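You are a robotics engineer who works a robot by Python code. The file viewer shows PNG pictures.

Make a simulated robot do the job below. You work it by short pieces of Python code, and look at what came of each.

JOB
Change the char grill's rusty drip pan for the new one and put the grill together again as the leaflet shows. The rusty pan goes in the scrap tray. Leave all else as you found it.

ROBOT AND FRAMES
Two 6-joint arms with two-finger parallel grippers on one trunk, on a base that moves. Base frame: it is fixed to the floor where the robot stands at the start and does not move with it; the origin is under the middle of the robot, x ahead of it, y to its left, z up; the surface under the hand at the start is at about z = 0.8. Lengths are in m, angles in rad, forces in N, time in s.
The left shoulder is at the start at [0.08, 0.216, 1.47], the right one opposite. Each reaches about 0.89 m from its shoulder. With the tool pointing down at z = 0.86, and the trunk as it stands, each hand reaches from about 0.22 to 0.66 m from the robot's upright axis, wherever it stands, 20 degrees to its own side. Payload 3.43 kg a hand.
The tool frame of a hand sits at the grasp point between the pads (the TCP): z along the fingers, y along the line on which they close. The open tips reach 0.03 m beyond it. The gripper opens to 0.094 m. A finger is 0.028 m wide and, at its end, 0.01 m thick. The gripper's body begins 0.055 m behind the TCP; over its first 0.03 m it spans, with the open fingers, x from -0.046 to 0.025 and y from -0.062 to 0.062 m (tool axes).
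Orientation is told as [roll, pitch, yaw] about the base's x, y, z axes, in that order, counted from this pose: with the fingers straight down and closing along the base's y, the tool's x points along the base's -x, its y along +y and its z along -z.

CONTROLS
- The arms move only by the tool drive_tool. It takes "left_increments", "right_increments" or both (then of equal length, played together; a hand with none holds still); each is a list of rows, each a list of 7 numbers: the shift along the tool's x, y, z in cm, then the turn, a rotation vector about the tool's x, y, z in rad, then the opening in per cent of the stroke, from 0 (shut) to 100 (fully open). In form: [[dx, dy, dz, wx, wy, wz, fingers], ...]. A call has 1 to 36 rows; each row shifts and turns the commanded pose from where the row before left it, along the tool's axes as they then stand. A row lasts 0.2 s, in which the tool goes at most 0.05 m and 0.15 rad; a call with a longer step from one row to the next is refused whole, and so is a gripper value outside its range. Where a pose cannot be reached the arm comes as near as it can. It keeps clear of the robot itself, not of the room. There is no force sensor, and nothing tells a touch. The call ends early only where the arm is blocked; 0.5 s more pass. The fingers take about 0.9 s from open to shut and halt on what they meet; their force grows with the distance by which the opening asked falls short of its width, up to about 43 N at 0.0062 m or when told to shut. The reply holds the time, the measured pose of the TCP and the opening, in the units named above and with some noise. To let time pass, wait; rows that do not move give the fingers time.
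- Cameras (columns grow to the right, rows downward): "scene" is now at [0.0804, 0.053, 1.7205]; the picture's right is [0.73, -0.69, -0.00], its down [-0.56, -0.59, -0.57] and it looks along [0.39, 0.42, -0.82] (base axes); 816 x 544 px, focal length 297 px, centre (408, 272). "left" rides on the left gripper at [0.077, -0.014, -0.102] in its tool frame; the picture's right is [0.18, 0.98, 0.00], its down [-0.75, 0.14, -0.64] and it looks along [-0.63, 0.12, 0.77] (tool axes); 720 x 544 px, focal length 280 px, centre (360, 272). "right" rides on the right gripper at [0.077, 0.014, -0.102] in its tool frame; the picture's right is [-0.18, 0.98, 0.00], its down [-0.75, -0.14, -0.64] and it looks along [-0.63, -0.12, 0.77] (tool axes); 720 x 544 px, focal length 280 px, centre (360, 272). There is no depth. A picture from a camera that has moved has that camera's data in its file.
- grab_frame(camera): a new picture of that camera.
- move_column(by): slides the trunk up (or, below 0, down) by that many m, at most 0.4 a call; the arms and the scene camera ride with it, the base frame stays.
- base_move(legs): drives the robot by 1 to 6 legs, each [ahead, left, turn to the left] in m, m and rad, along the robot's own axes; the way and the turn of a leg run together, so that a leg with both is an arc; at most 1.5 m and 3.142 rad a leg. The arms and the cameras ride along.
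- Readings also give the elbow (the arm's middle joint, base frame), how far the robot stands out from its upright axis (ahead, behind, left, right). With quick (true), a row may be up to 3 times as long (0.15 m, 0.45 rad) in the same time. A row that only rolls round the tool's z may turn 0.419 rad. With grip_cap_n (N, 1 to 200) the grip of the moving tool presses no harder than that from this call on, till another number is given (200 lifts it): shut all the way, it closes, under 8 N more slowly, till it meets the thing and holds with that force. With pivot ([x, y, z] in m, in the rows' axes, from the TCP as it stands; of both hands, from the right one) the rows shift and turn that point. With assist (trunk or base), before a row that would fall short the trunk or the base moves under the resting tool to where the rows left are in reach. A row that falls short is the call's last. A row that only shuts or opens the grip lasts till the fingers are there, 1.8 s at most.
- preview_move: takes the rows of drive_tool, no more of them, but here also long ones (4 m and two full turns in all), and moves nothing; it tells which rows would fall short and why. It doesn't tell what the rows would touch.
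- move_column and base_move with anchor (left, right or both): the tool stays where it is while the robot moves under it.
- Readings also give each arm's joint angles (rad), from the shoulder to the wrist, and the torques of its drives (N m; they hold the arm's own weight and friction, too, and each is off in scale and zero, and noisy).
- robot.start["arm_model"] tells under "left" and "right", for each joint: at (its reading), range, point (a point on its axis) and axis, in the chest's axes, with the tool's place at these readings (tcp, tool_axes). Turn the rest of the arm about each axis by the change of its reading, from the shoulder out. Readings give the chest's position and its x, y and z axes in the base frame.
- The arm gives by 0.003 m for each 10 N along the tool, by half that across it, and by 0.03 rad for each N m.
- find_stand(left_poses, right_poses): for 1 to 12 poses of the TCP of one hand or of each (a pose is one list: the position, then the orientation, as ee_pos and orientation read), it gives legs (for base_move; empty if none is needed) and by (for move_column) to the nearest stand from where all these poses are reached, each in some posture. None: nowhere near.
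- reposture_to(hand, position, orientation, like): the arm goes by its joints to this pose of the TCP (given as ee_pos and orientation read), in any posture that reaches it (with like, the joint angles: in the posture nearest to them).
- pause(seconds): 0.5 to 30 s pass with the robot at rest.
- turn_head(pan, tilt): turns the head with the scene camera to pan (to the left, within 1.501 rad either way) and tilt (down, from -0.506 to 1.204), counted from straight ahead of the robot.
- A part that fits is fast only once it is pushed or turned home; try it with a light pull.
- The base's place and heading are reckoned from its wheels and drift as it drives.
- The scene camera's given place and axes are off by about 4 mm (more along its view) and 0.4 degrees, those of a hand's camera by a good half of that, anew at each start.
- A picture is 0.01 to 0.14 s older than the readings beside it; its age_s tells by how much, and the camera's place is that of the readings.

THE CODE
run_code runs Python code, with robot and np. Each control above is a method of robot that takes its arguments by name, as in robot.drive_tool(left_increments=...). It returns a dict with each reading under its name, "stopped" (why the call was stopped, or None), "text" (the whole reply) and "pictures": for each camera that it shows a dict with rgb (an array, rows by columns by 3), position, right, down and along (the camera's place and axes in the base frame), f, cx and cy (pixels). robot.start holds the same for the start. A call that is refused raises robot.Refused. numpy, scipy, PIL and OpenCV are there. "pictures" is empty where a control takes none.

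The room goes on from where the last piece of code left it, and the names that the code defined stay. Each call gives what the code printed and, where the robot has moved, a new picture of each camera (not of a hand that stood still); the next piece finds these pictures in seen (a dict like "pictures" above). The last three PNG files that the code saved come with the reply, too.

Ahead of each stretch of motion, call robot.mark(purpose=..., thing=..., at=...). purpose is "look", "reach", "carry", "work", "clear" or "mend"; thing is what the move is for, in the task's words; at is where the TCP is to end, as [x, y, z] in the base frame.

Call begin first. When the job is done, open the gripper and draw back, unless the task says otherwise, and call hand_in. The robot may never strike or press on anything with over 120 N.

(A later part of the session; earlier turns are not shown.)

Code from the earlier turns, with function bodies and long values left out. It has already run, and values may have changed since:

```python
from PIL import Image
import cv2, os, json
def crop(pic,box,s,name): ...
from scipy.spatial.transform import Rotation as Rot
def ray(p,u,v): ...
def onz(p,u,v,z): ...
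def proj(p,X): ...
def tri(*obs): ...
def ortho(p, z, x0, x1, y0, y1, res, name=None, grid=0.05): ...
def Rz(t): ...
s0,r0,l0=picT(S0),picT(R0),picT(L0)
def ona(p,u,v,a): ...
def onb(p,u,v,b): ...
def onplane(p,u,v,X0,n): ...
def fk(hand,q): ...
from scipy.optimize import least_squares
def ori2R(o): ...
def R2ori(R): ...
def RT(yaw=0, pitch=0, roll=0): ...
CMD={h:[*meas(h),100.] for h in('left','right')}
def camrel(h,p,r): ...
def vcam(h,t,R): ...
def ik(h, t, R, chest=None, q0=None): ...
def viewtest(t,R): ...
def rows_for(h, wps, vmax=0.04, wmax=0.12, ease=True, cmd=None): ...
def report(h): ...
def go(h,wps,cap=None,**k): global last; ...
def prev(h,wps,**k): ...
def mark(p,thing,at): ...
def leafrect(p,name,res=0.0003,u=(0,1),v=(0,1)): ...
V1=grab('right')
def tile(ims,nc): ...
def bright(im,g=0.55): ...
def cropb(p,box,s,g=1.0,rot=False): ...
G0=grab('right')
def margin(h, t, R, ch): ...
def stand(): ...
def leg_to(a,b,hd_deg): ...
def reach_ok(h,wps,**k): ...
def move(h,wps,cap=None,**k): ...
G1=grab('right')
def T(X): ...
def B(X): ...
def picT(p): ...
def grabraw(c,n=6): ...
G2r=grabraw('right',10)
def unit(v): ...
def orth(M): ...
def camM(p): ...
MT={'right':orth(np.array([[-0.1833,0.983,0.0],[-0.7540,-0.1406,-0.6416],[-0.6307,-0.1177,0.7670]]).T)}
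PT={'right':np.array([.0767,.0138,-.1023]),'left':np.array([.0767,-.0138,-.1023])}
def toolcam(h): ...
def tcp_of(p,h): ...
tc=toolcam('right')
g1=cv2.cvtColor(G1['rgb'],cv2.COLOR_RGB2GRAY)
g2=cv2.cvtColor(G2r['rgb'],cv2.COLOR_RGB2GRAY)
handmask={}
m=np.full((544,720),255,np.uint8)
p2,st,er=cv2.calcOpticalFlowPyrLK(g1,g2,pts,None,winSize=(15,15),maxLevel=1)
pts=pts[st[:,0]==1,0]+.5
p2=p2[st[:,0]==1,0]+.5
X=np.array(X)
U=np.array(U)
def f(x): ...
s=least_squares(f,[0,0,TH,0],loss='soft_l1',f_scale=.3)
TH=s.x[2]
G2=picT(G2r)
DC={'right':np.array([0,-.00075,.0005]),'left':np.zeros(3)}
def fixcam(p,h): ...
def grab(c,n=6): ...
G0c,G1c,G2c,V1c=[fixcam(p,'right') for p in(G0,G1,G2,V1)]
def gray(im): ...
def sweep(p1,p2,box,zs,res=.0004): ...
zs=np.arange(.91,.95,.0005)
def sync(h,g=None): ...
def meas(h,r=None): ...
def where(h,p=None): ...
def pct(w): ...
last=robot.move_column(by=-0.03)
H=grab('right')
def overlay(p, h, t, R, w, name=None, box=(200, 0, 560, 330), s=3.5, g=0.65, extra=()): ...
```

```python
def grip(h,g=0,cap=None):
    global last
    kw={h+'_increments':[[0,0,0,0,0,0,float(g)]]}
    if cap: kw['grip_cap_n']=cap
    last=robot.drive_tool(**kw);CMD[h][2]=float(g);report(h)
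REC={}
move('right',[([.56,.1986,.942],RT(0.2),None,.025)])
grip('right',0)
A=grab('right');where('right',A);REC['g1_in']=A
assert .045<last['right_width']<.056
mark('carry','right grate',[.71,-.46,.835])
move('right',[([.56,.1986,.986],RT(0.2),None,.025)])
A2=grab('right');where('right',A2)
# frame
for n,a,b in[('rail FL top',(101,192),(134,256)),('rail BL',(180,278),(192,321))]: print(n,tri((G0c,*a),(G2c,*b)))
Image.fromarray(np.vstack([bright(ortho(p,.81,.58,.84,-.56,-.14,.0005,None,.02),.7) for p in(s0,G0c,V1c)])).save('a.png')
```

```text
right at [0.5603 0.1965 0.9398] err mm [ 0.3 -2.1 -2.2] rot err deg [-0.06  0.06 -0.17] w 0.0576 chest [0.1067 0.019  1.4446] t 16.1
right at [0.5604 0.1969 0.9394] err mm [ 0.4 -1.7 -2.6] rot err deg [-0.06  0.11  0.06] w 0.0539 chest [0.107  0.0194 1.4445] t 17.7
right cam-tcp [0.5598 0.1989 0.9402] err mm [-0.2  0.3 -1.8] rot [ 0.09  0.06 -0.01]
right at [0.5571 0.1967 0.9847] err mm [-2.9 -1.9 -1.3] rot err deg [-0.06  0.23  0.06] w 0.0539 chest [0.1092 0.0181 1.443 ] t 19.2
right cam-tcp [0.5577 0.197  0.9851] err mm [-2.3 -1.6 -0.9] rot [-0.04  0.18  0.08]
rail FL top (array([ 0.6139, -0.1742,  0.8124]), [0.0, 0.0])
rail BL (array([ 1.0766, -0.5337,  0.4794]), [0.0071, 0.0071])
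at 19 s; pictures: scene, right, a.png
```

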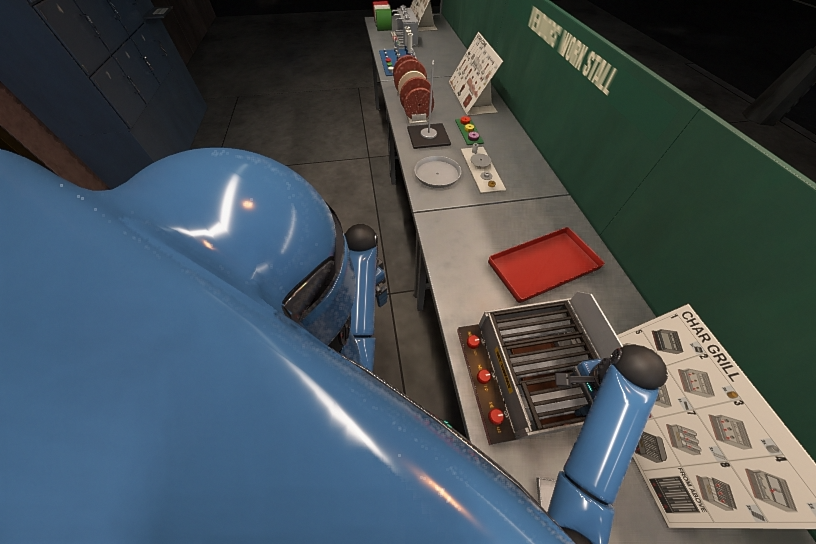

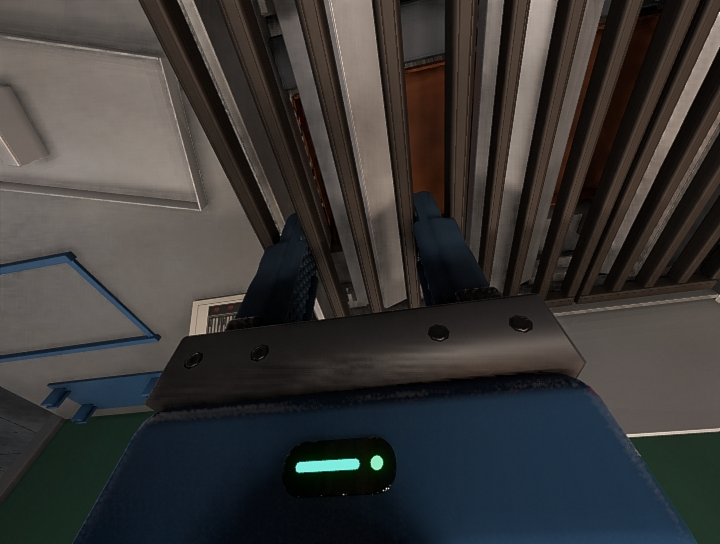

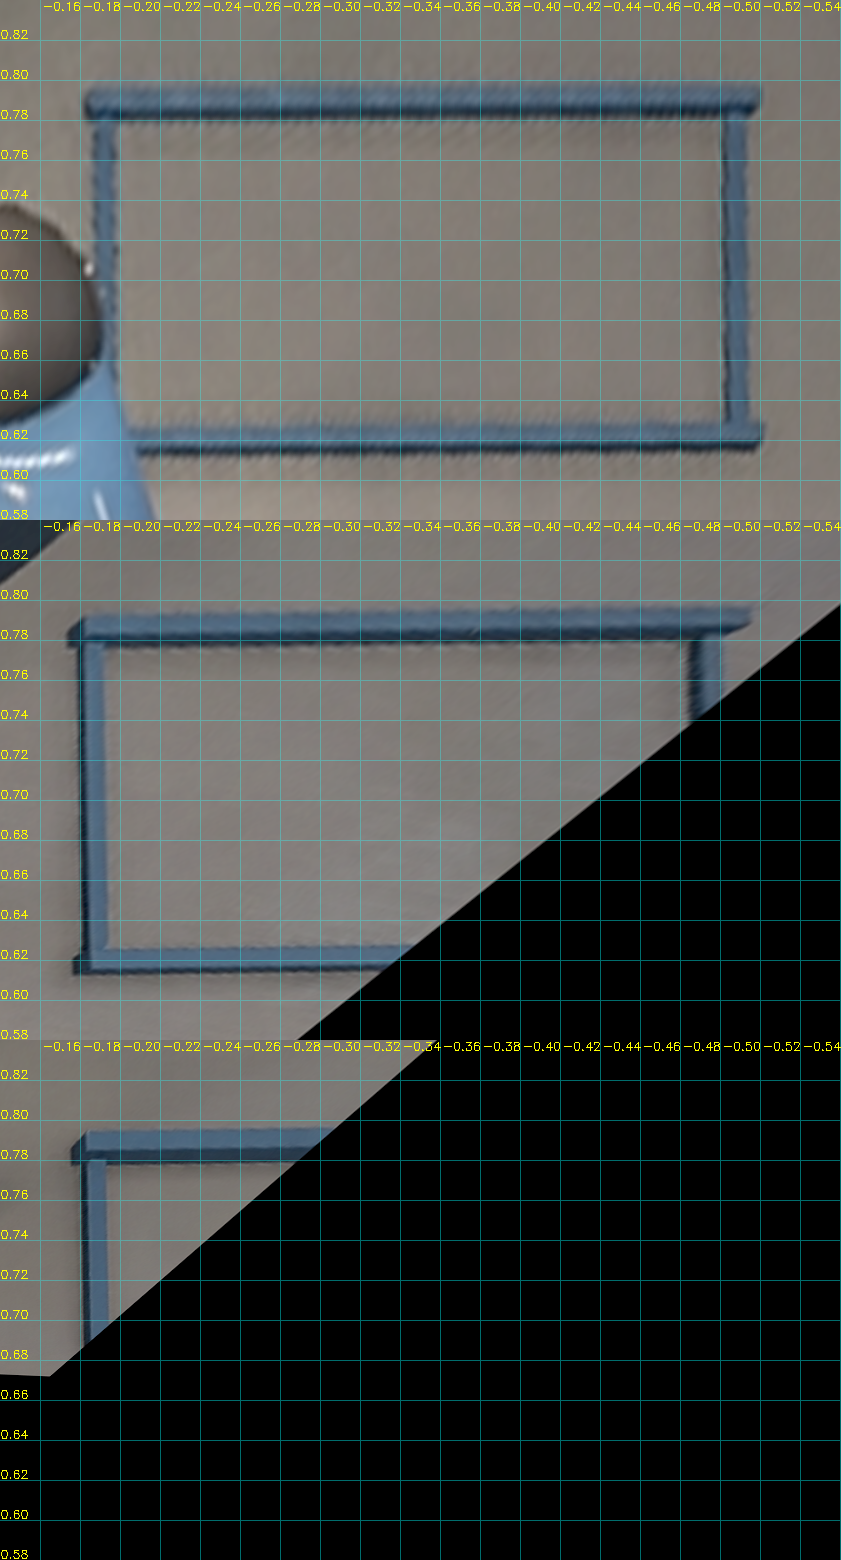

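```python
move('right',[([.56,.07,.986],RT(0)),([.60,-.15,.96]),([.68,-.36,.89]),([.705,-.456,.86])],vmax=.045)
mark('look','grates and rests',[.705,-.456,.86])
last=robot.turn_head(pan=-0.6,tilt=1.0)
F1=grab('right');where('right',F1);s4=grab('scene')
def intool(p,h): 
    q=toolcam(h);q['position']=q['position']+DC[h];q['rgb']=p['rgb']
    F=np.diag([-1.,1,-1])
    for k in('position','right','down','along'): q[k]=F@q[k]
    return q
Image.fromarray(np.vstack([bright(ortho(intool(p,'right'),-.015,-.09,.0,-.07,.07,.00015,None,.01),.6) for p in(A,F1)])).save('a.png')
Image.fromarray(cropb(s4,(100,100,716,460),2.3,.8)).save('b.png')
```

```text
Traceback (most recent call last):
  File "code22", line 2, in <module>
    move('right',[([.56,.07,.986],RT(0)),([.60,-.15,.96]),([.68,-.36,.89]),([.705,-.456,.86])],vmax=.045)
    ~~~~^^^^^^^^^^^^^^^^^^^^^^^^^^^^^^^^^^^^^^^^^^^^^^^^^^^^^^^^^^^^^^^^^^^^^^^^^^^^^^^^^^^^^^^^^^^^^^^^^
  File "code14", line 16, in move
    assert reach_ok(h,wps,**k)
           ~~~~~~~~^^^^^^^^^^^
  File "code14", line 10, in reach_ok
    rows,end,_=rows_for(h,wps,**k)
               ~~~~~~~~^^^^^^^^^^^
  File "code6", line 8, in rows_for
    n=max(np.linalg.norm(t2-t)/v,Rot.from_matrix(R.T@R2).magnitude()/wmax,1e-6)
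                                                 ~~~^~~
ValueError: matmul: Input operand 1 does not have enough dimensions (has 0, gufunc core with signature (n?,k),(k,m?)->(n?,m?) requires 1)
at 19 s; pictures: none, as the robot has not moved
```

```python
def W(p=None,R=None,g=None,v=None,r=0.03): return dict(p=p,R=R,g=g,v=v,r=r)
def rows_for(h,wps,vmax=0.045,wmax=0.13,acc=0.016,cmd=None):
    t,R,g=cmd or CMD[h];K=[(np.array(t,float),R,g,vmax,0)]
    for w in wps:
        if not isinstance(w,dict): w=W(*w) if isinstance(w,tuple) else W(w)
        a=K[-1];K.append((a[0] if w['p'] is None else np.array(w['p'],float),a[1] if w['R'] is None else w['R'],a[2] if w['g'] is None else w['g'],w['v'] or vmax,w['r']))
    R0_=K[0][1];kr=vmax/wmax
    X=np.array([np.r_[k[0],kr*Rot.from_matrix(k[1]@R0_.T).as_rotvec(),k[2]] for k in K])
    def ln(d): return max(np.linalg.norm(d[:3]),np.linalg.norm(d[3:6]),1e-7)
    pts=[X[0]];vs=[K[1][3]]
    def line(b,v):
        a=pts[-1];n=max(1,int(ln(b-a)/.001))
        for i in range(1,n+1): pts.append(a+(b-a)*i/n);vs.append(v)
    for i in range(1,len(X)):
        if i==len(X)-1: line(X[i],K[i][3]);break
        d0=X[i]-X[i-1];d1=X[i+1]-X[i];r=min(K[i][4],ln(d0)*(.9 if i==1 else .5),ln(d1)*(.9 if i==len(X)-2 else .5))
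        a=X[i]-d0*r/ln(d0);b=X[i]+d1*r/ln(d1);line(a,K[i][3])
        ang=np.arccos(np.clip(unit(d0[:6]+1e-12)@unit(d1[:6]+1e-12),-1,1))
        vc=min(max(K[i][3],K[i+1][3]),max(.008,np.sqrt(acc*1.2*r/max(np.tan(ang/2),1e-3))))
        for u in np.linspace(0,1,max(3,int(2*r/.001)))[1:]:
            pts.append((1-u)**2*a+2*u*(1-u)*X[i]+u*u*b);vs.append(min(vc,K[i][3] if u<.5 else K[i+1][3]))
    pts=np.array(pts);vs=np.array(vs,float);ds=np.array([ln(d) for d in np.diff(pts,axis=0)])
    vs[0]=min(vs[0],.006);vs[-1]=min(vs[-1],.004)
    for i in range(len(ds)): vs[i+1]=min(vs[i+1],np.sqrt(vs[i]**2+2*acc*ds[i]))
    for i in range(len(ds))[::-1]: vs[i]=min(vs[i],np.sqrt(vs[i+1]**2+2*acc*ds[i]))
    tt=np.r_[0,np.cumsum(ds/(.5*(vs[1:]+vs[:-1])))];N=max(1,int(np.ceil(tt[-1])))
    rows=[];poses=[]
    for u in np.linspace(0,tt[-1],N+1)[1:]:
        x=np.array([np.interp(u,tt,pts[:,j]) for j in range(7)]);tn=x[:3];Rn=Rot.from_rotvec(x[3:6]/kr).as_matrix()@R0_
        rows.append([float(z) for z in(*(100*R.T@(tn-t)),*Rot.from_matrix(R.T@Rn).as_rotvec(),np.clip(x[6],0,100))]);t,R,g=tn,Rn,x[6];poses.append((t,R))
    return rows,[t,R,g],poses
wps=[W([.557,.06,.986],RT(0),r=.05),W([.60,-.16,.965],r=.08),W([.705,-.456,.865])]
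rows,end,poses=rows_for('right',wps);print(len(rows));print(np.array([p[0] for p in poses]))
mark('carry','right grate',[.705,-.456,.834])
move('right',wps)
mark('look','grates and rests',[.705,-.456,.865])
last=robot.turn_head(pan=-0.6,tilt=1.0)
F1=grab('right');where('right',F1);s4=grab('scene')
def intool(p,h): 
    q=toolcam(h);q['position']=q['position']+DC[h];q['rgb']=p['rgb']
    F=np.diag([-1.,1,-1])
    for k in('position','right','down','along'): q[k]=F@q[k]
    return q
Image.fromarray(np.vstack([bright(ortho(intool(p,'right'),-.015,-.09,.0,-.07,.07,.00015,None,.01),.6) for p in(A,F1)])).save('a.png')
```

```text
18
[[ 0.5597  0.1851  0.986 ]
 [ 0.5591  0.1563  0.986 ]
 [ 0.5582  0.1141  0.986 ]
 [ 0.5589  0.0702  0.9853]
 [ 0.5638  0.0265  0.9827]
 [ 0.572  -0.0165  0.9787]
 [ 0.5804 -0.0595  0.9746]
 [ 0.589  -0.1025  0.9702]
 [ 0.5989 -0.1448  0.9635]
 [ 0.6105 -0.1862  0.9543]
 [ 0.6236 -0.2265  0.9425]
 [ 0.6376 -0.2661  0.9292]
 [ 0.6516 -0.3056  0.9158]
 [ 0.6657 -0.3451  0.9025]
 [ 0.6797 -0.3846  0.8891]
 [ 0.6928 -0.4215  0.8767]
 [ 0.7013 -0.4456  0.8685]
 [ 0.705  -0.456   0.865 ]]
PREVIEW right hand would fall short: row 2, 4 (row 2: joint 5 at its end (1 is at the shoulder); short by 0.01 m and 0.0 rad; another posture of the arm reaches the last pose; with assist the robot looks for a place from which the rows are in reach)
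Traceback (most recent call last):
  File "code23", line 36, in <module>
    move('right',wps)
    ~~~~^^^^^^^^^^^^^
  File "code14", line 16, in move
    assert reach_ok(h,wps,**k)
           ~~~~~~~~^^^^^^^^^^^
AssertionError
at 19 s; pictures: scene
```

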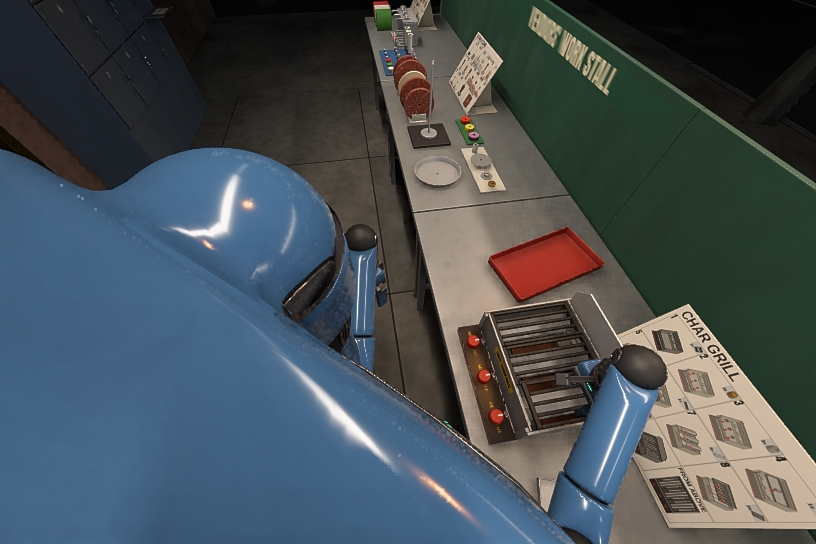

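```python
def chest():
    cp=T(last['chest position']);ax=np.array(last['chest axes'][0])@Rz(TH);return (*cp,np.arctan2(ax[1],ax[0]))
print(last['right_joint angles'],chest())
def margins(h,wps,**k):
    rows,end,poses=rows_for(h,wps,**k);m=np.array([margin(h,t,R,chest())[:2] for t,R in poses]);print('stretch',m[:,0].min().round(3),'wrist',m[:,1].round(2))
margins('right',wps)
for z,ro in[(.98,0),(.976,0),(.984,5)]:
    w2=[W([.557,.15,z],RT(0,0,ro),r=.02),W([.557,.07,z],RT(0,0,ro),r=.03),W([.60,-.16,.94],RT(0),r=.08),W([.705,-.456,.865])]
    margins('right',w2);print(z,ro,reach_ok('right',w2),RT(0,0,ro)[:,2])
```

```text
[-0.276, 0.182, 0.0, 1.812, 0.002, -1.995, 0.869] (np.float64(0.10919886036650946), np.float64(0.018116127893244086), np.float64(1.4429999999999998), np.float64(0.5954625080684112))
stretch 0.035 wrist [0.12 0.1  0.09 0.08 0.09 0.1  0.12 0.13 0.15 0.18 0.22 0.28 0.34 0.4  0.49 0.58 0.66 0.71]
stretch 0.035 wrist [0.12 0.12 0.11 0.1  0.12 0.15 0.17 0.19 0.22 0.25 0.28 0.32 0.37 0.43 0.5  0.59 0.67 0.71]
0.98 0 True [ 0.  0. -1.]
stretch 0.035 wrist [0.13 0.13 0.12 0.12 0.13 0.15 0.18 0.2  0.22 0.25 0.28 0.32 0.37 0.43 0.5  0.59 0.67 0.71]
0.976 0 True [ 0.  0. -1.]
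stretch 0.035 wrist [0.14 0.15 0.15 0.14 0.14 0.16 0.17 0.19 0.21 0.24 0.28 0.32 0.37 0.43 0.5  0.59 0.67 0.71]
0.984 5 True [ 0.      0.0872 -0.9962]
at 19 s; pictures: scene
```

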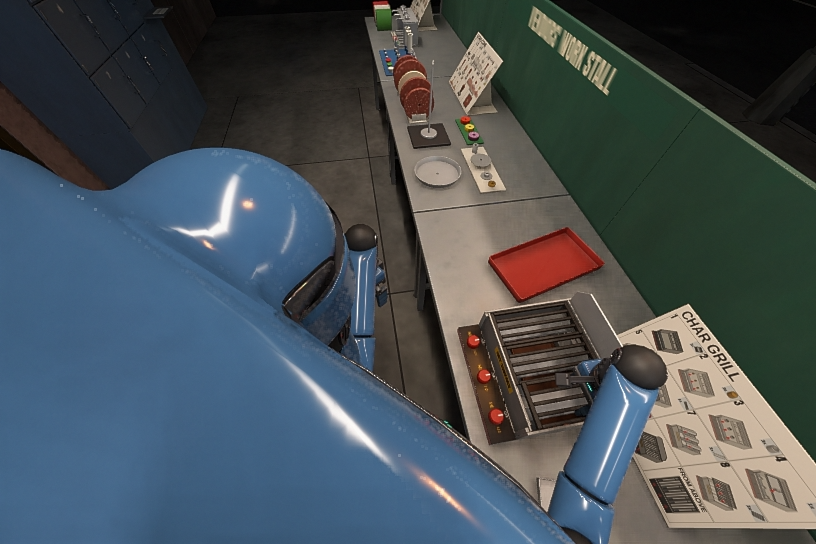

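```python
_margin=margin
def margin(h,t,R,ch):
    m=_margin(h,t,R,ch);return m[0],m[1]-.115,m[2]
wps=[W([.558,.15,.979],RT(0),r=.02),W([.558,.06,.976],r=.04),W([.60,-.16,.94],r=.08),W([.705,-.456,.865])]
mark('carry','right grate',[.705,-.456,.834])
move('right',wps)
mark('look','grates and rests',[.705,-.456,.865])
last=robot.turn_head(pan=-0.6,tilt=1.0)
F1=grab('right');where('right',F1);s4=grab('scene')
def intool(p,h): 
    q=toolcam(h);q['position']=q['position']+DC[h];q['rgb']=p['rgb']
    F=np.diag([-1.,1,-1])
    for k in('position','right','down','along'): q[k]=F@q[k]
    return q
Image.fromarray(np.vstack([bright(ortho(intool(p,'right'),-.015,-.09,.0,-.07,.07,.00015,None,.01),.6) for p in(A,F1)])).save('a.png')
```

```text
right at [ 0.7057 -0.4557  0.8653] err mm [0.7 0.3 0.3] rot err deg [0.06 0.23 0.26] w 0.0539 chest [0.1097 0.0163 1.445 ] t 23.8
right cam-tcp [ 0.7062 -0.4555  0.8642] err mm [ 1.2  0.5 -0.8] rot [0.17 0.16 0.16]
at 26 s; pictures: scene, right, a.png
```

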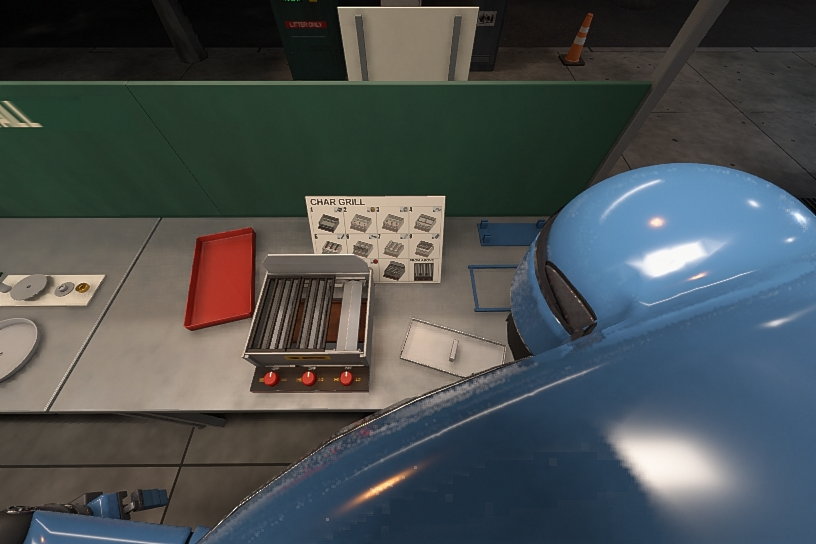

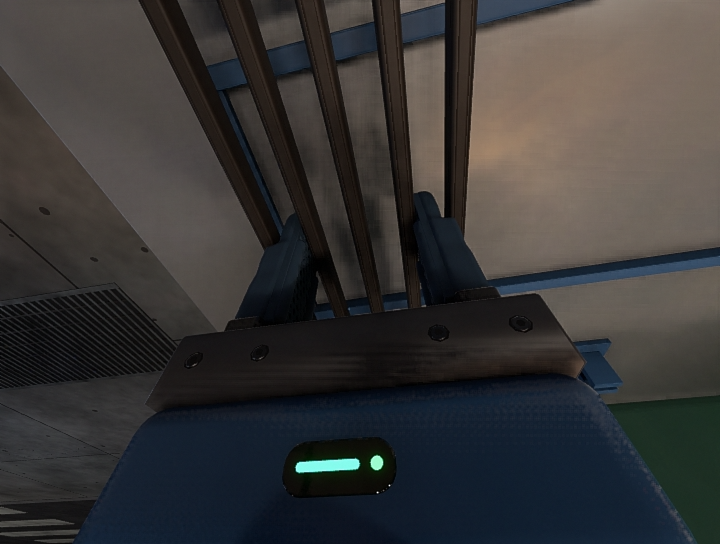

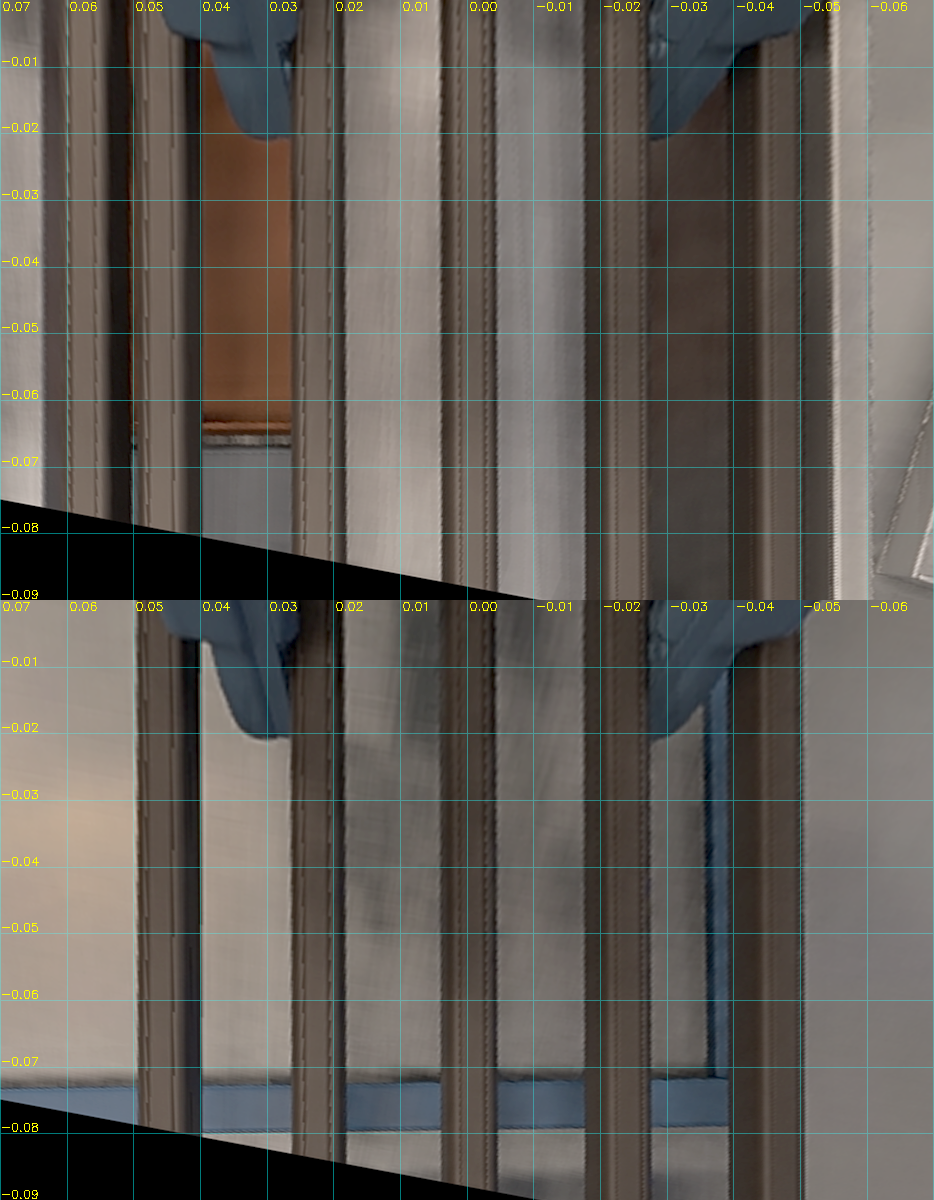

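```python
def edge_a(p,z,a0,a1,b0,b1):
    im=ortho(p,z,a0,a1,b0,b1,.0002,None,0).astype(float);c=(im[...,2]-im[...,0]).mean(1);c=cv2.GaussianBlur(c[:,None],(0,0),2)[:,0]
    d=np.diff(c);return round(a1-(np.argmax(d)+.5)*.0002,4),round(a1-(np.argmin(d)+.5)*.0002,4)
for z in(.804,.808,.812): print(z,edge_a(F1,z,.76,.82,-.36,-.30),edge_a(G0c,z,.76,.82,-.36,-.30),edge_a(s0,z,.76,.82,-.36,-.30),'front',edge_a(F1,z,.612,.64,-.39,-.37),edge_a(G2c,z,.60,.64,-.39,-.3))
```

```text
0.804 (np.float64(0.8067), np.float64(0.7883)) (np.float64(0.7999), np.float64(0.7841)) (np.float64(0.8013), np.float64(0.7869)) front (np.float64(0.6343), np.float64(0.6283)) (np.float64(0.6317), np.float64(0.6207))
0.808 (np.float64(0.8023), np.float64(0.7843)) (np.float64(0.7963), np.float64(0.7807)) (np.float64(0.7983), np.float64(0.7841)) front (np.float64(0.6341), np.float64(0.6291)) (np.float64(0.6295), np.float64(0.6185))
0.812 (np.float64(0.7979), np.float64(0.7803)) (np.float64(0.7927), np.float64(0.7773)) (np.float64(0.7951), np.float64(0.7811)) front (np.float64(0.6341), np.float64(0.6289)) (np.float64(0.6273), np.float64(0.6167))
at 26 s; pictures: none, as the robot has not moved
```

```python
mark('carry','right grate',[.708,-.456,.832])
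move('right',[W([.708,-.456,.832],v=.015)])
REC['g1_out']=grab('right');where('right',REC['g1_out'])
print(last['right_joint torques'])
mark('clear','right grate',[.708,-.456,.87])
grip('right',pct(.0595))
REC['g1_rel']=grab('right');where('right',REC['g1_rel'])
Image.fromarray(np.vstack([bright(ortho(intool(p,'right'),-.015,-.09,.0,-.07,.07,.00015,None,.01),.6) for p in(REC['g1_out'],REC['g1_rel'])])).save('a.png')
```

```text
right at [ 0.7083 -0.4555  0.8318] err mm [ 0.3  0.5 -0.2] rot err deg [-0.06  0.23  0.26] w 0.0539 chest [0.1094 0.0192 1.4432] t 26.8
right cam-tcp [ 0.7087 -0.4568  0.8321] err mm [ 0.7 -0.8  0.1] rot [0.02 0.13 0.15]
[0.51, 19.31, 0.08, 8.84, 0.18, -0.09, -0.07]
right at [ 0.7069 -0.4564  0.8307] err mm [-1.1 -0.4 -1.3] rot err deg [-0.06  0.23  0.26] w 0.0598 chest [0.1085 0.0187 1.4412] t 28.2
right cam-tcp [ 0.707  -0.4561  0.8308] err mm [-1.  -0.1 -1.2] rot [-0.03  0.3   0.18]
at 28 s; pictures: scene, right, a.png
```

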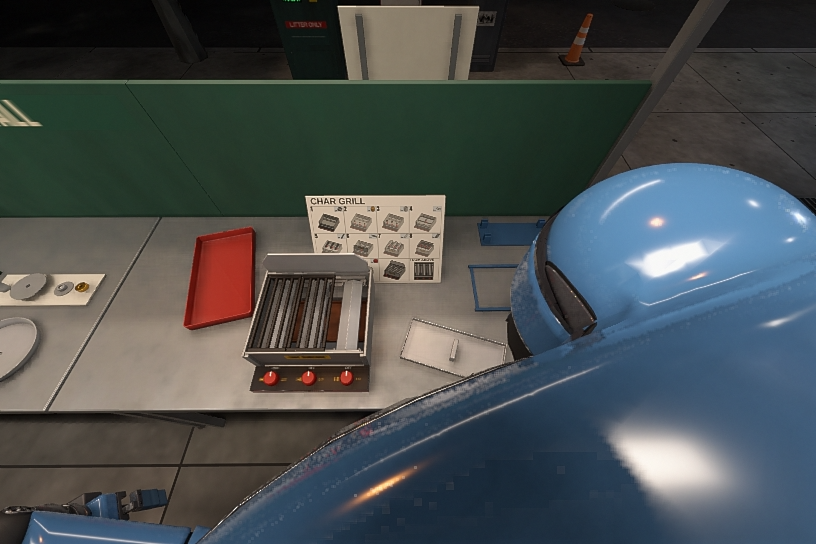

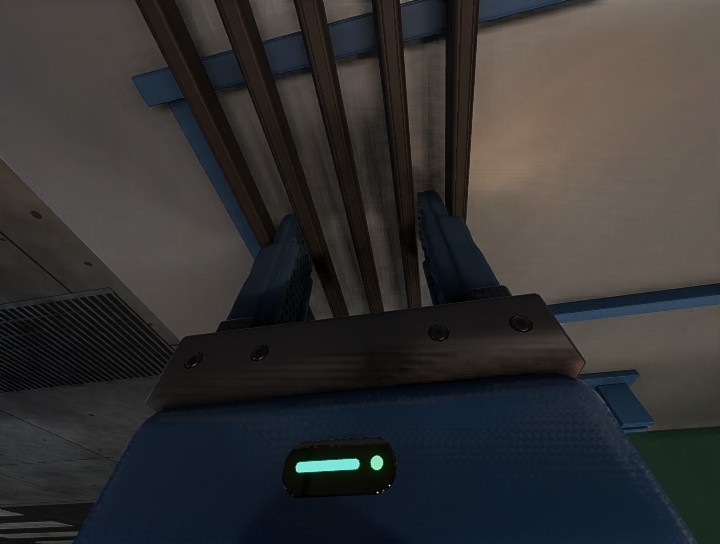

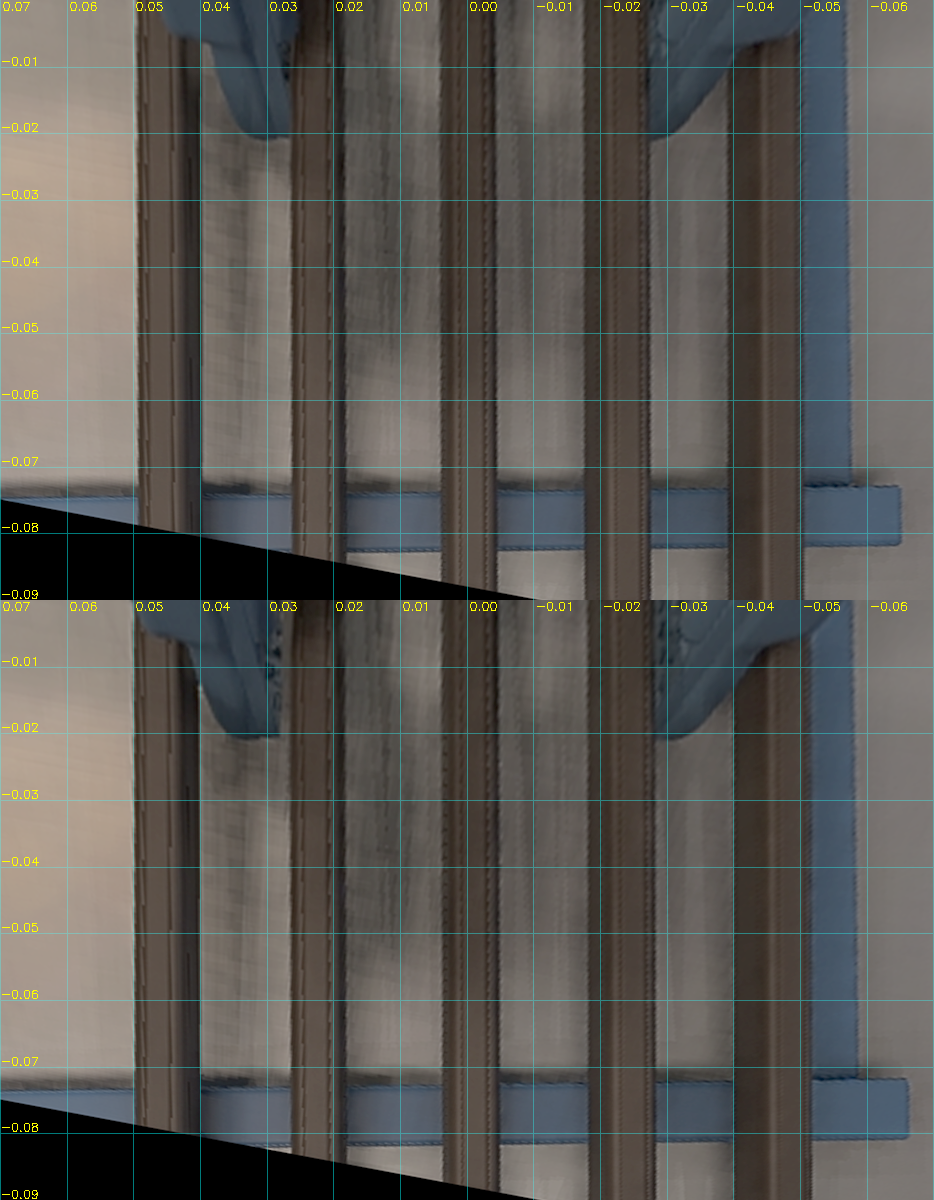

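```python
mark('reach','middle grate',[.56,.30,.941])
move('right',[W([.708,-.456,.875],r=.015),W([.60,-.14,.95],r=.08),W([.56,.07,.978],r=.04),W([.56,.30,.978],RT(0.1))])
H2=grab('right');where('right',H2)
def topview(p,z,c,name='a.png',da=(-.085,.03),db=.075,res=.00015,g=.6):
    im=bright(ortho(p,z,c[0]+da[0],c[0]+da[1],c[1]-db,c[1]+db,res,None,.01),g)
    if name: Image.fromarray(im).save(name)
    return im
topview(H2,.925,[.56,.30]);
```

```text
PREVIEW right hand would fall short: row 16 (row 16: joint 5 at its end (1 is at the shoulder); short by 0.022 m and 0.0 rad; another posture of the arm reaches the last pose; with assist the robot looks for a place from which the rows are in reach)
Traceback (most recent call last):
  File "code28", line 3, in <module>
    move('right',[W([.708,-.456,.875],r=.015),W([.60,-.14,.95],r=.08),W([.56,.07,.978],r=.04),W([.56,.30,.978],RT(0.1))])
    ~~~~^^^^^^^^^^^^^^^^^^^^^^^^^^^^^^^^^^^^^^^^^^^^^^^^^^^^^^^^^^^^^^^^^^^^^^^^^^^^^^^^^^^^^^^^^^^^^^^^^^^^^^^^^^^^^^^^^
  File "code14", line 16, in move
    assert reach_ok(h,wps,**k)
           ~~~~~~~~^^^^^^^^^^^
AssertionError
at 28 s; pictures: scene
```

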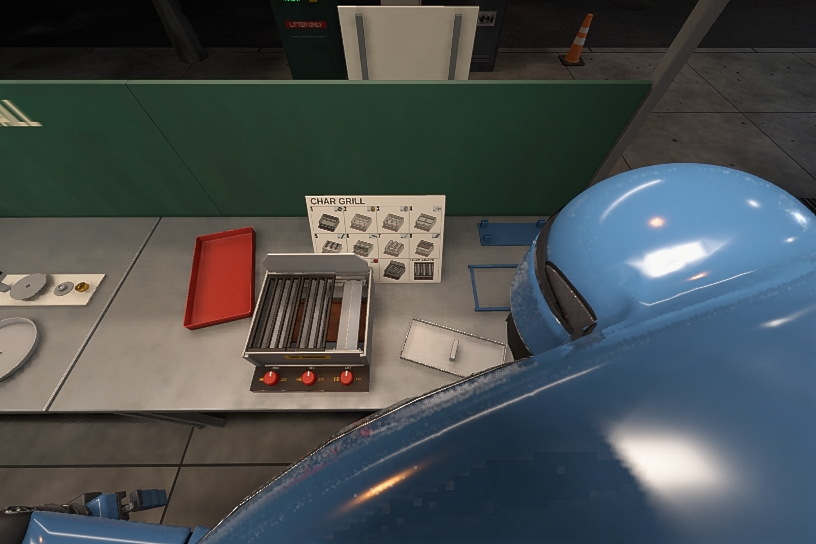

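```python
def topview(p,z,c,name='a.png',da=(-.085,.03),db=.075,res=.00015,g=.6):
    im=bright(ortho(p,z,c[0]+da[0],c[0]+da[1],c[1]-db,c[1]+db,res,None,.01),g)
    if name: Image.fromarray(im).save(name)
    return im
wps=[W([.708,-.456,.875],r=.015),W([.60,-.14,.95],RT(0,3,2),r=.08),W([.56,.09,.982],RT(0,4,4),r=.04),W([.56,.30,.978],RT(0.1))]
margins('right',wps)
move('right',wps)
H2=grab('right');where('right',H2)
topview(H2,.925,[.56,.30]);
```

```text
stretch 0.022 wrist [0.68 0.58 0.51 0.44 0.36 0.29 0.24 0.2  0.16 0.14 0.13 0.11 0.11 0.09 0.08 0.07 0.06 0.06 0.07 0.1  0.12 0.13]
right at [0.5553 0.2989 0.9759] err mm [-4.7 -1.1 -2.1] rot err deg [-0.17  0.11  0.05] w 0.0598 chest [0.1083 0.0189 1.4412] t 33.0
right cam-tcp [0.5554 0.2997 0.9748] err mm [-4.6 -0.3 -3.2] rot [-0.1   0.01  0.02]
at 33 s; pictures: scene, right, a.png
```

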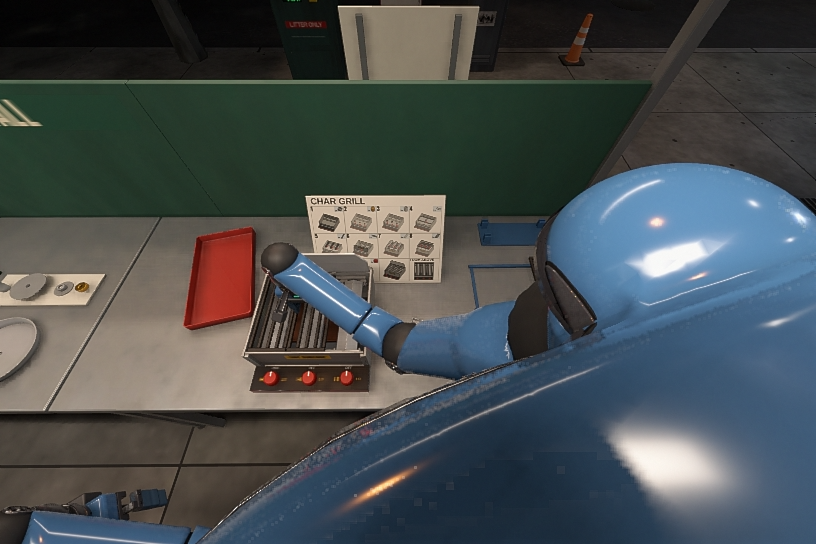

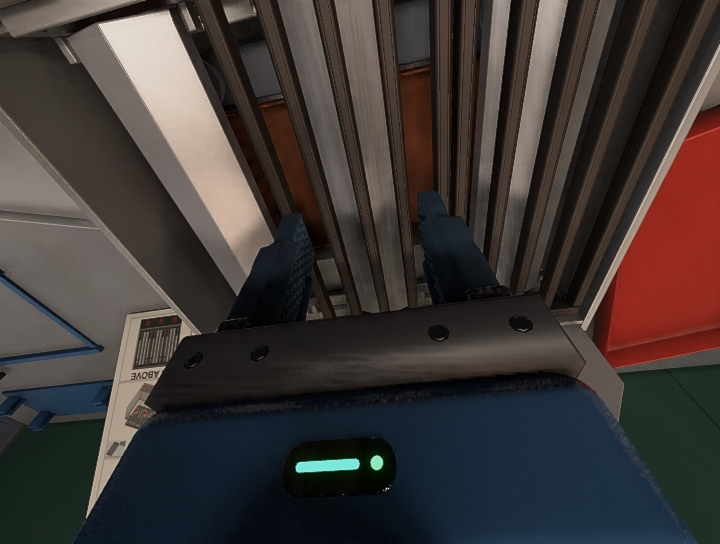

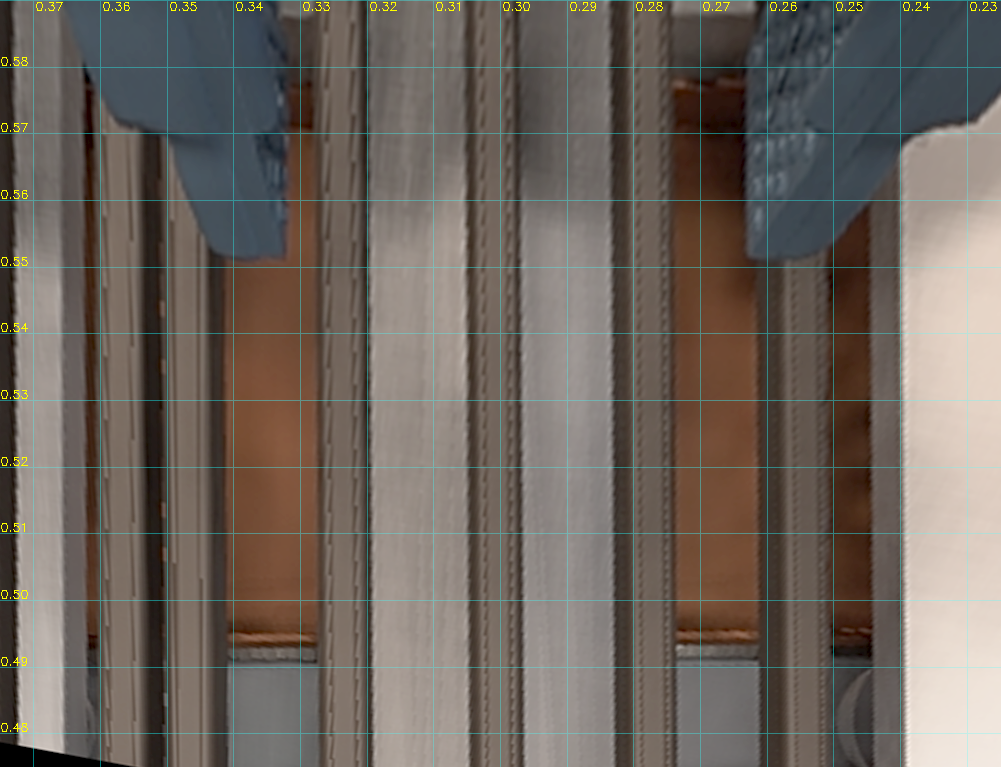

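```python
def mv(h,wps,**k):
    sync(h);move(h,wps,**k);p=grab(h,1);where(h,p);return p
def carry_grate_out(name,key,b_in,b_out):
    mark('reach',name,[.56,b_in,.941])
    mv('right',[W([.56,b_in,.964],RT(0.1),r=.008),W([.56,b_in,.941],v=.02)])
    grip('right',0);A=grab('right');where('right',A);REC[key+'_in']=A
    assert .050<last['right_width']<.056
    mark('carry',name,[.708,b_out,.833])
    wps=[W([.56,b_in,.982],r=.012,v=.025),W([.557,.10,.984],RT(0,2,5),r=.04),W([.60,max(-.14,b_out+.12),.95],RT(0,1,1),r=.06),W([.708,b_out,.865],RT(0),r=.015),W([.708,b_out,.85],v=.02)]
    margins('right',wps);mv('right',wps)
carry_grate_out('middle grate','g2',.3005,-.349)
F2=grab('right')
Image.fromarray(np.vstack([bright(ortho(intool(p,'right'),-.015,-.09,.0,-.1,.07,.00015,None,.01),.6) for p in(REC['g2_in'],F2)])).save('a.png')
```

```text
right at [0.5607 0.3001 0.943 ] err mm [ 0.7 -0.4  2. ] rot err deg [-0.17  0.11  0.16] w 0.0598 chest [0.1084 0.0189 1.4412] t 34.1
right cam-tcp [0.5621 0.301  0.9431] err mm [2.1 0.5 2.1] rot [-0.05  0.11  0.04]
right at [0.5613 0.3006 0.9422] err mm [1.3 0.1 1.2] rot err deg [-0.17  0.11  0.16] w 0.0537 chest [0.1086 0.0189 1.4411] t 35.6
right cam-tcp [0.5605 0.3002 0.9423] err mm [ 0.5 -0.3  1.3] rot [-0.07  0.02  0.17]
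stretch 0.073 wrist [0.2  0.14 0.11 0.09 0.07 0.05 0.05 0.05 0.05 0.06 0.06 0.07 0.09 0.12 0.16 0.21 0.27 0.35 0.41 0.46 0.51]
right at [ 0.7096 -0.3506  0.8488] err mm [ 1.6 -1.6 -1.2] rot err deg [ 0.11 -0.11 -0.08] w 0.0537 chest [0.1091 0.0175 1.4405] t 40.2
right cam-tcp [ 0.7094 -0.3505  0.8492] err mm [ 1.4 -1.5 -0.8] rot [ 0.31 -0.13 -0.06]
at 40 s; pictures: scene, right, a.png
```

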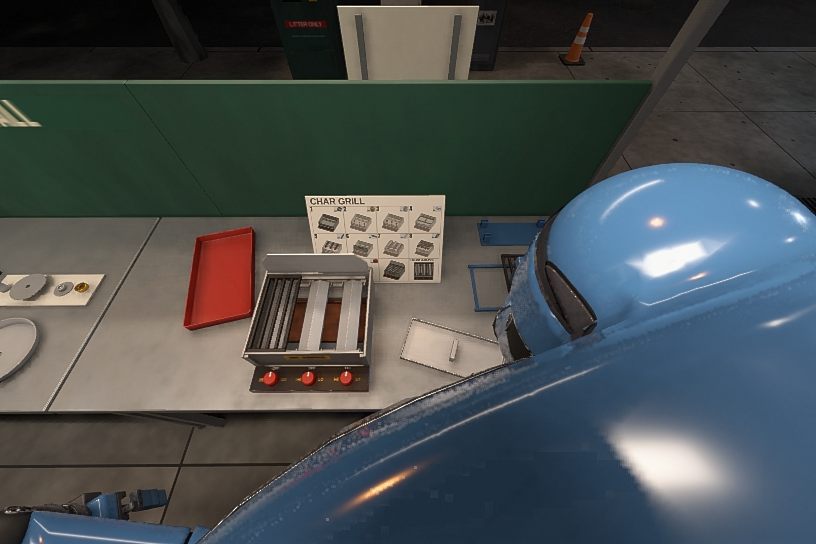

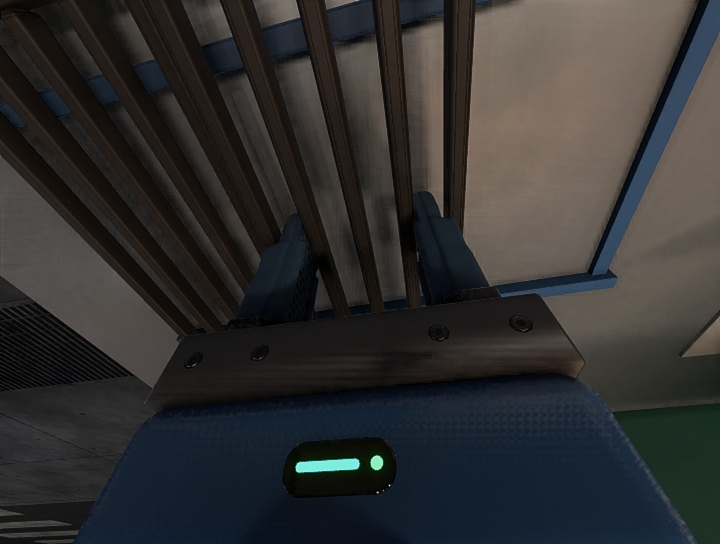

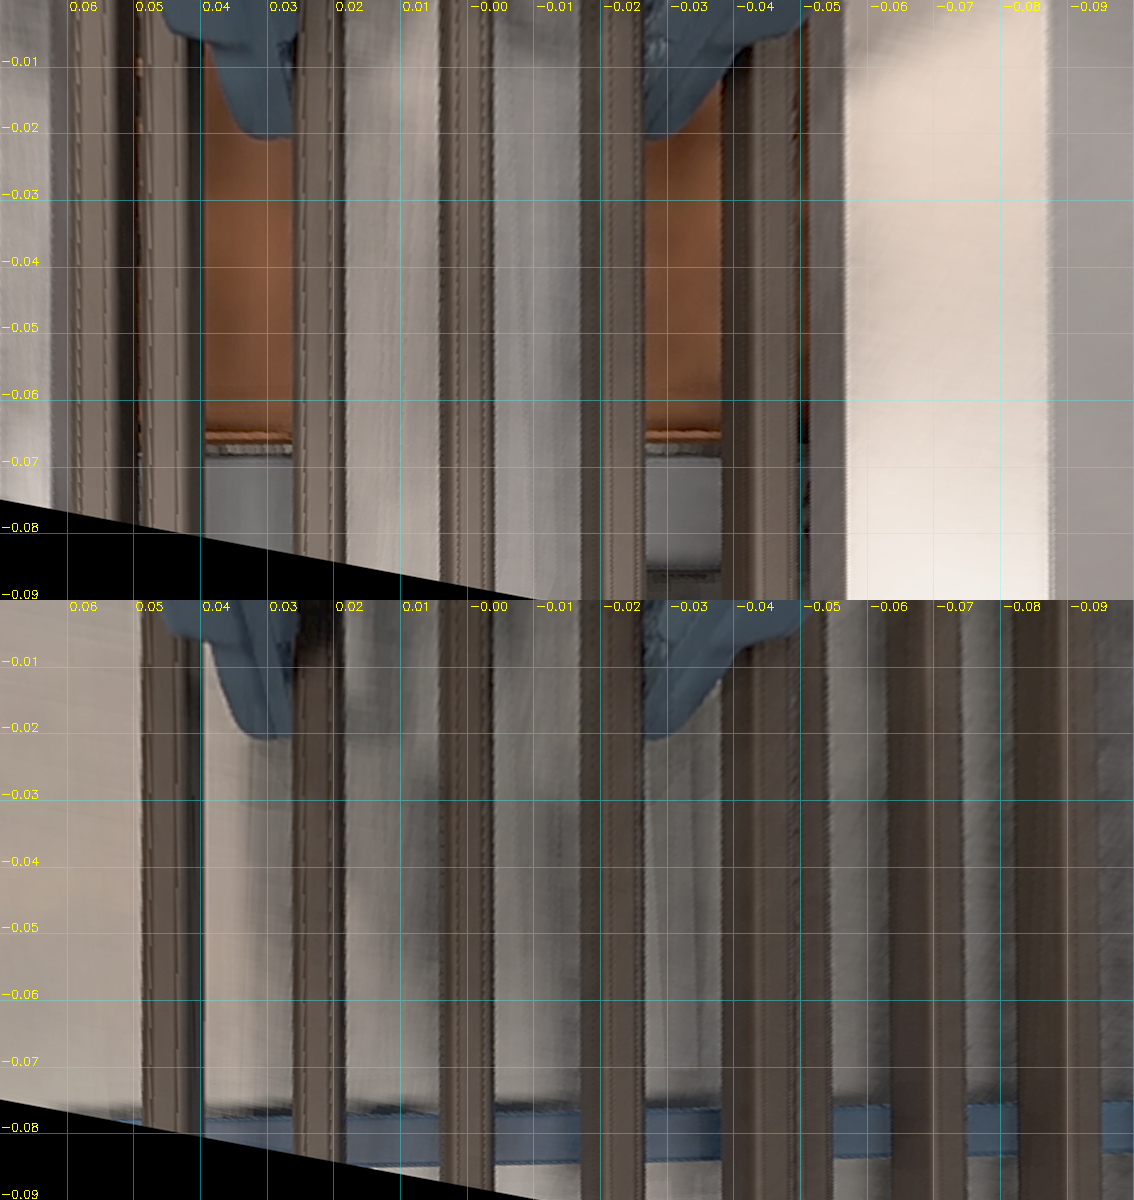

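```python
def sync(h,g=None):
    p=grab(h,1);t,R=meas(h);CMD[h]=[(p['tcp']+t)/2,orth(p['R']+R),CMD[h][2] if g is None else g];return p
def pose(h):
    p=grab(h,1);t,R=meas(h);return (p['tcp']+t)/2,orth(p['R']+R)
def set_grate_out(name,key,b_out,z):
    mv('right',[W([.708,b_out,z],RT(0),v=.012)])
    REC[key+'_out']=grab('right')
    mark('clear',name,[.708,b_out,.87])
    grip('right',pct(.0595));REC[key+'_rel']=grab('right');where('right')
set_grate_out('middle grate','g2',-.349,.834)
mark('reach','left grate',[.56,.403,.941])
wps=[W([.708,-.349,.875],r=.015),W([.60,-.14,.95],RT(0,3,2),r=.08),W([.56,.09,.982],RT(0,4,4),r=.04),W([.56,.403,.976],RT(0.1))]
margins('right',wps);mv('right',wps)
H3=grab('right');topview(H3,.925,[.56,.40]);
```

```text
right at [ 0.7087 -0.3489  0.8344] err mm [0.7 0.1 0.4] rot err deg [-0.17  0.11 -0.14] w 0.0537 chest [0.109  0.0177 1.4405] t 41.1
right cam-tcp [ 0.709  -0.3474  0.8343] err mm [1.  1.6 0.3] rot [-0.15  0.11 -0.09]
right at [ 0.7085 -0.3482  0.8352] err mm [0.5 0.8 1.2] rot err deg [-0.17  0.11 -0.14] w 0.0598 chest [0.1082 0.0184 1.4417] t 42.0
right cam-tcp [ 0.7074 -0.3494  0.8349] err mm [-0.6 -0.4  0.9] rot [-0.1  -0.03 -0.24]
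stretch 0.046 wrist [0.52 0.44 0.39 0.33 0.27 0.22 0.18 0.15 0.13 0.11 0.1  0.09 0.08 0.07 0.07 0.08 0.1  0.13 0.19 0.25 0.31 0.35]
right at [0.5556 0.405  0.9789] err mm [-4.4  2.   2.9] rot err deg [-0.11 -0.11  0.16] w 0.0598 chest [0.108  0.019  1.4416] t 46.8
right cam-tcp [0.5573 0.4047 0.9796] err mm [-2.7  1.7  3.6] rot [ 0.01 -0.19  0.23]
at 47 s; pictures: scene, right, a.png
```

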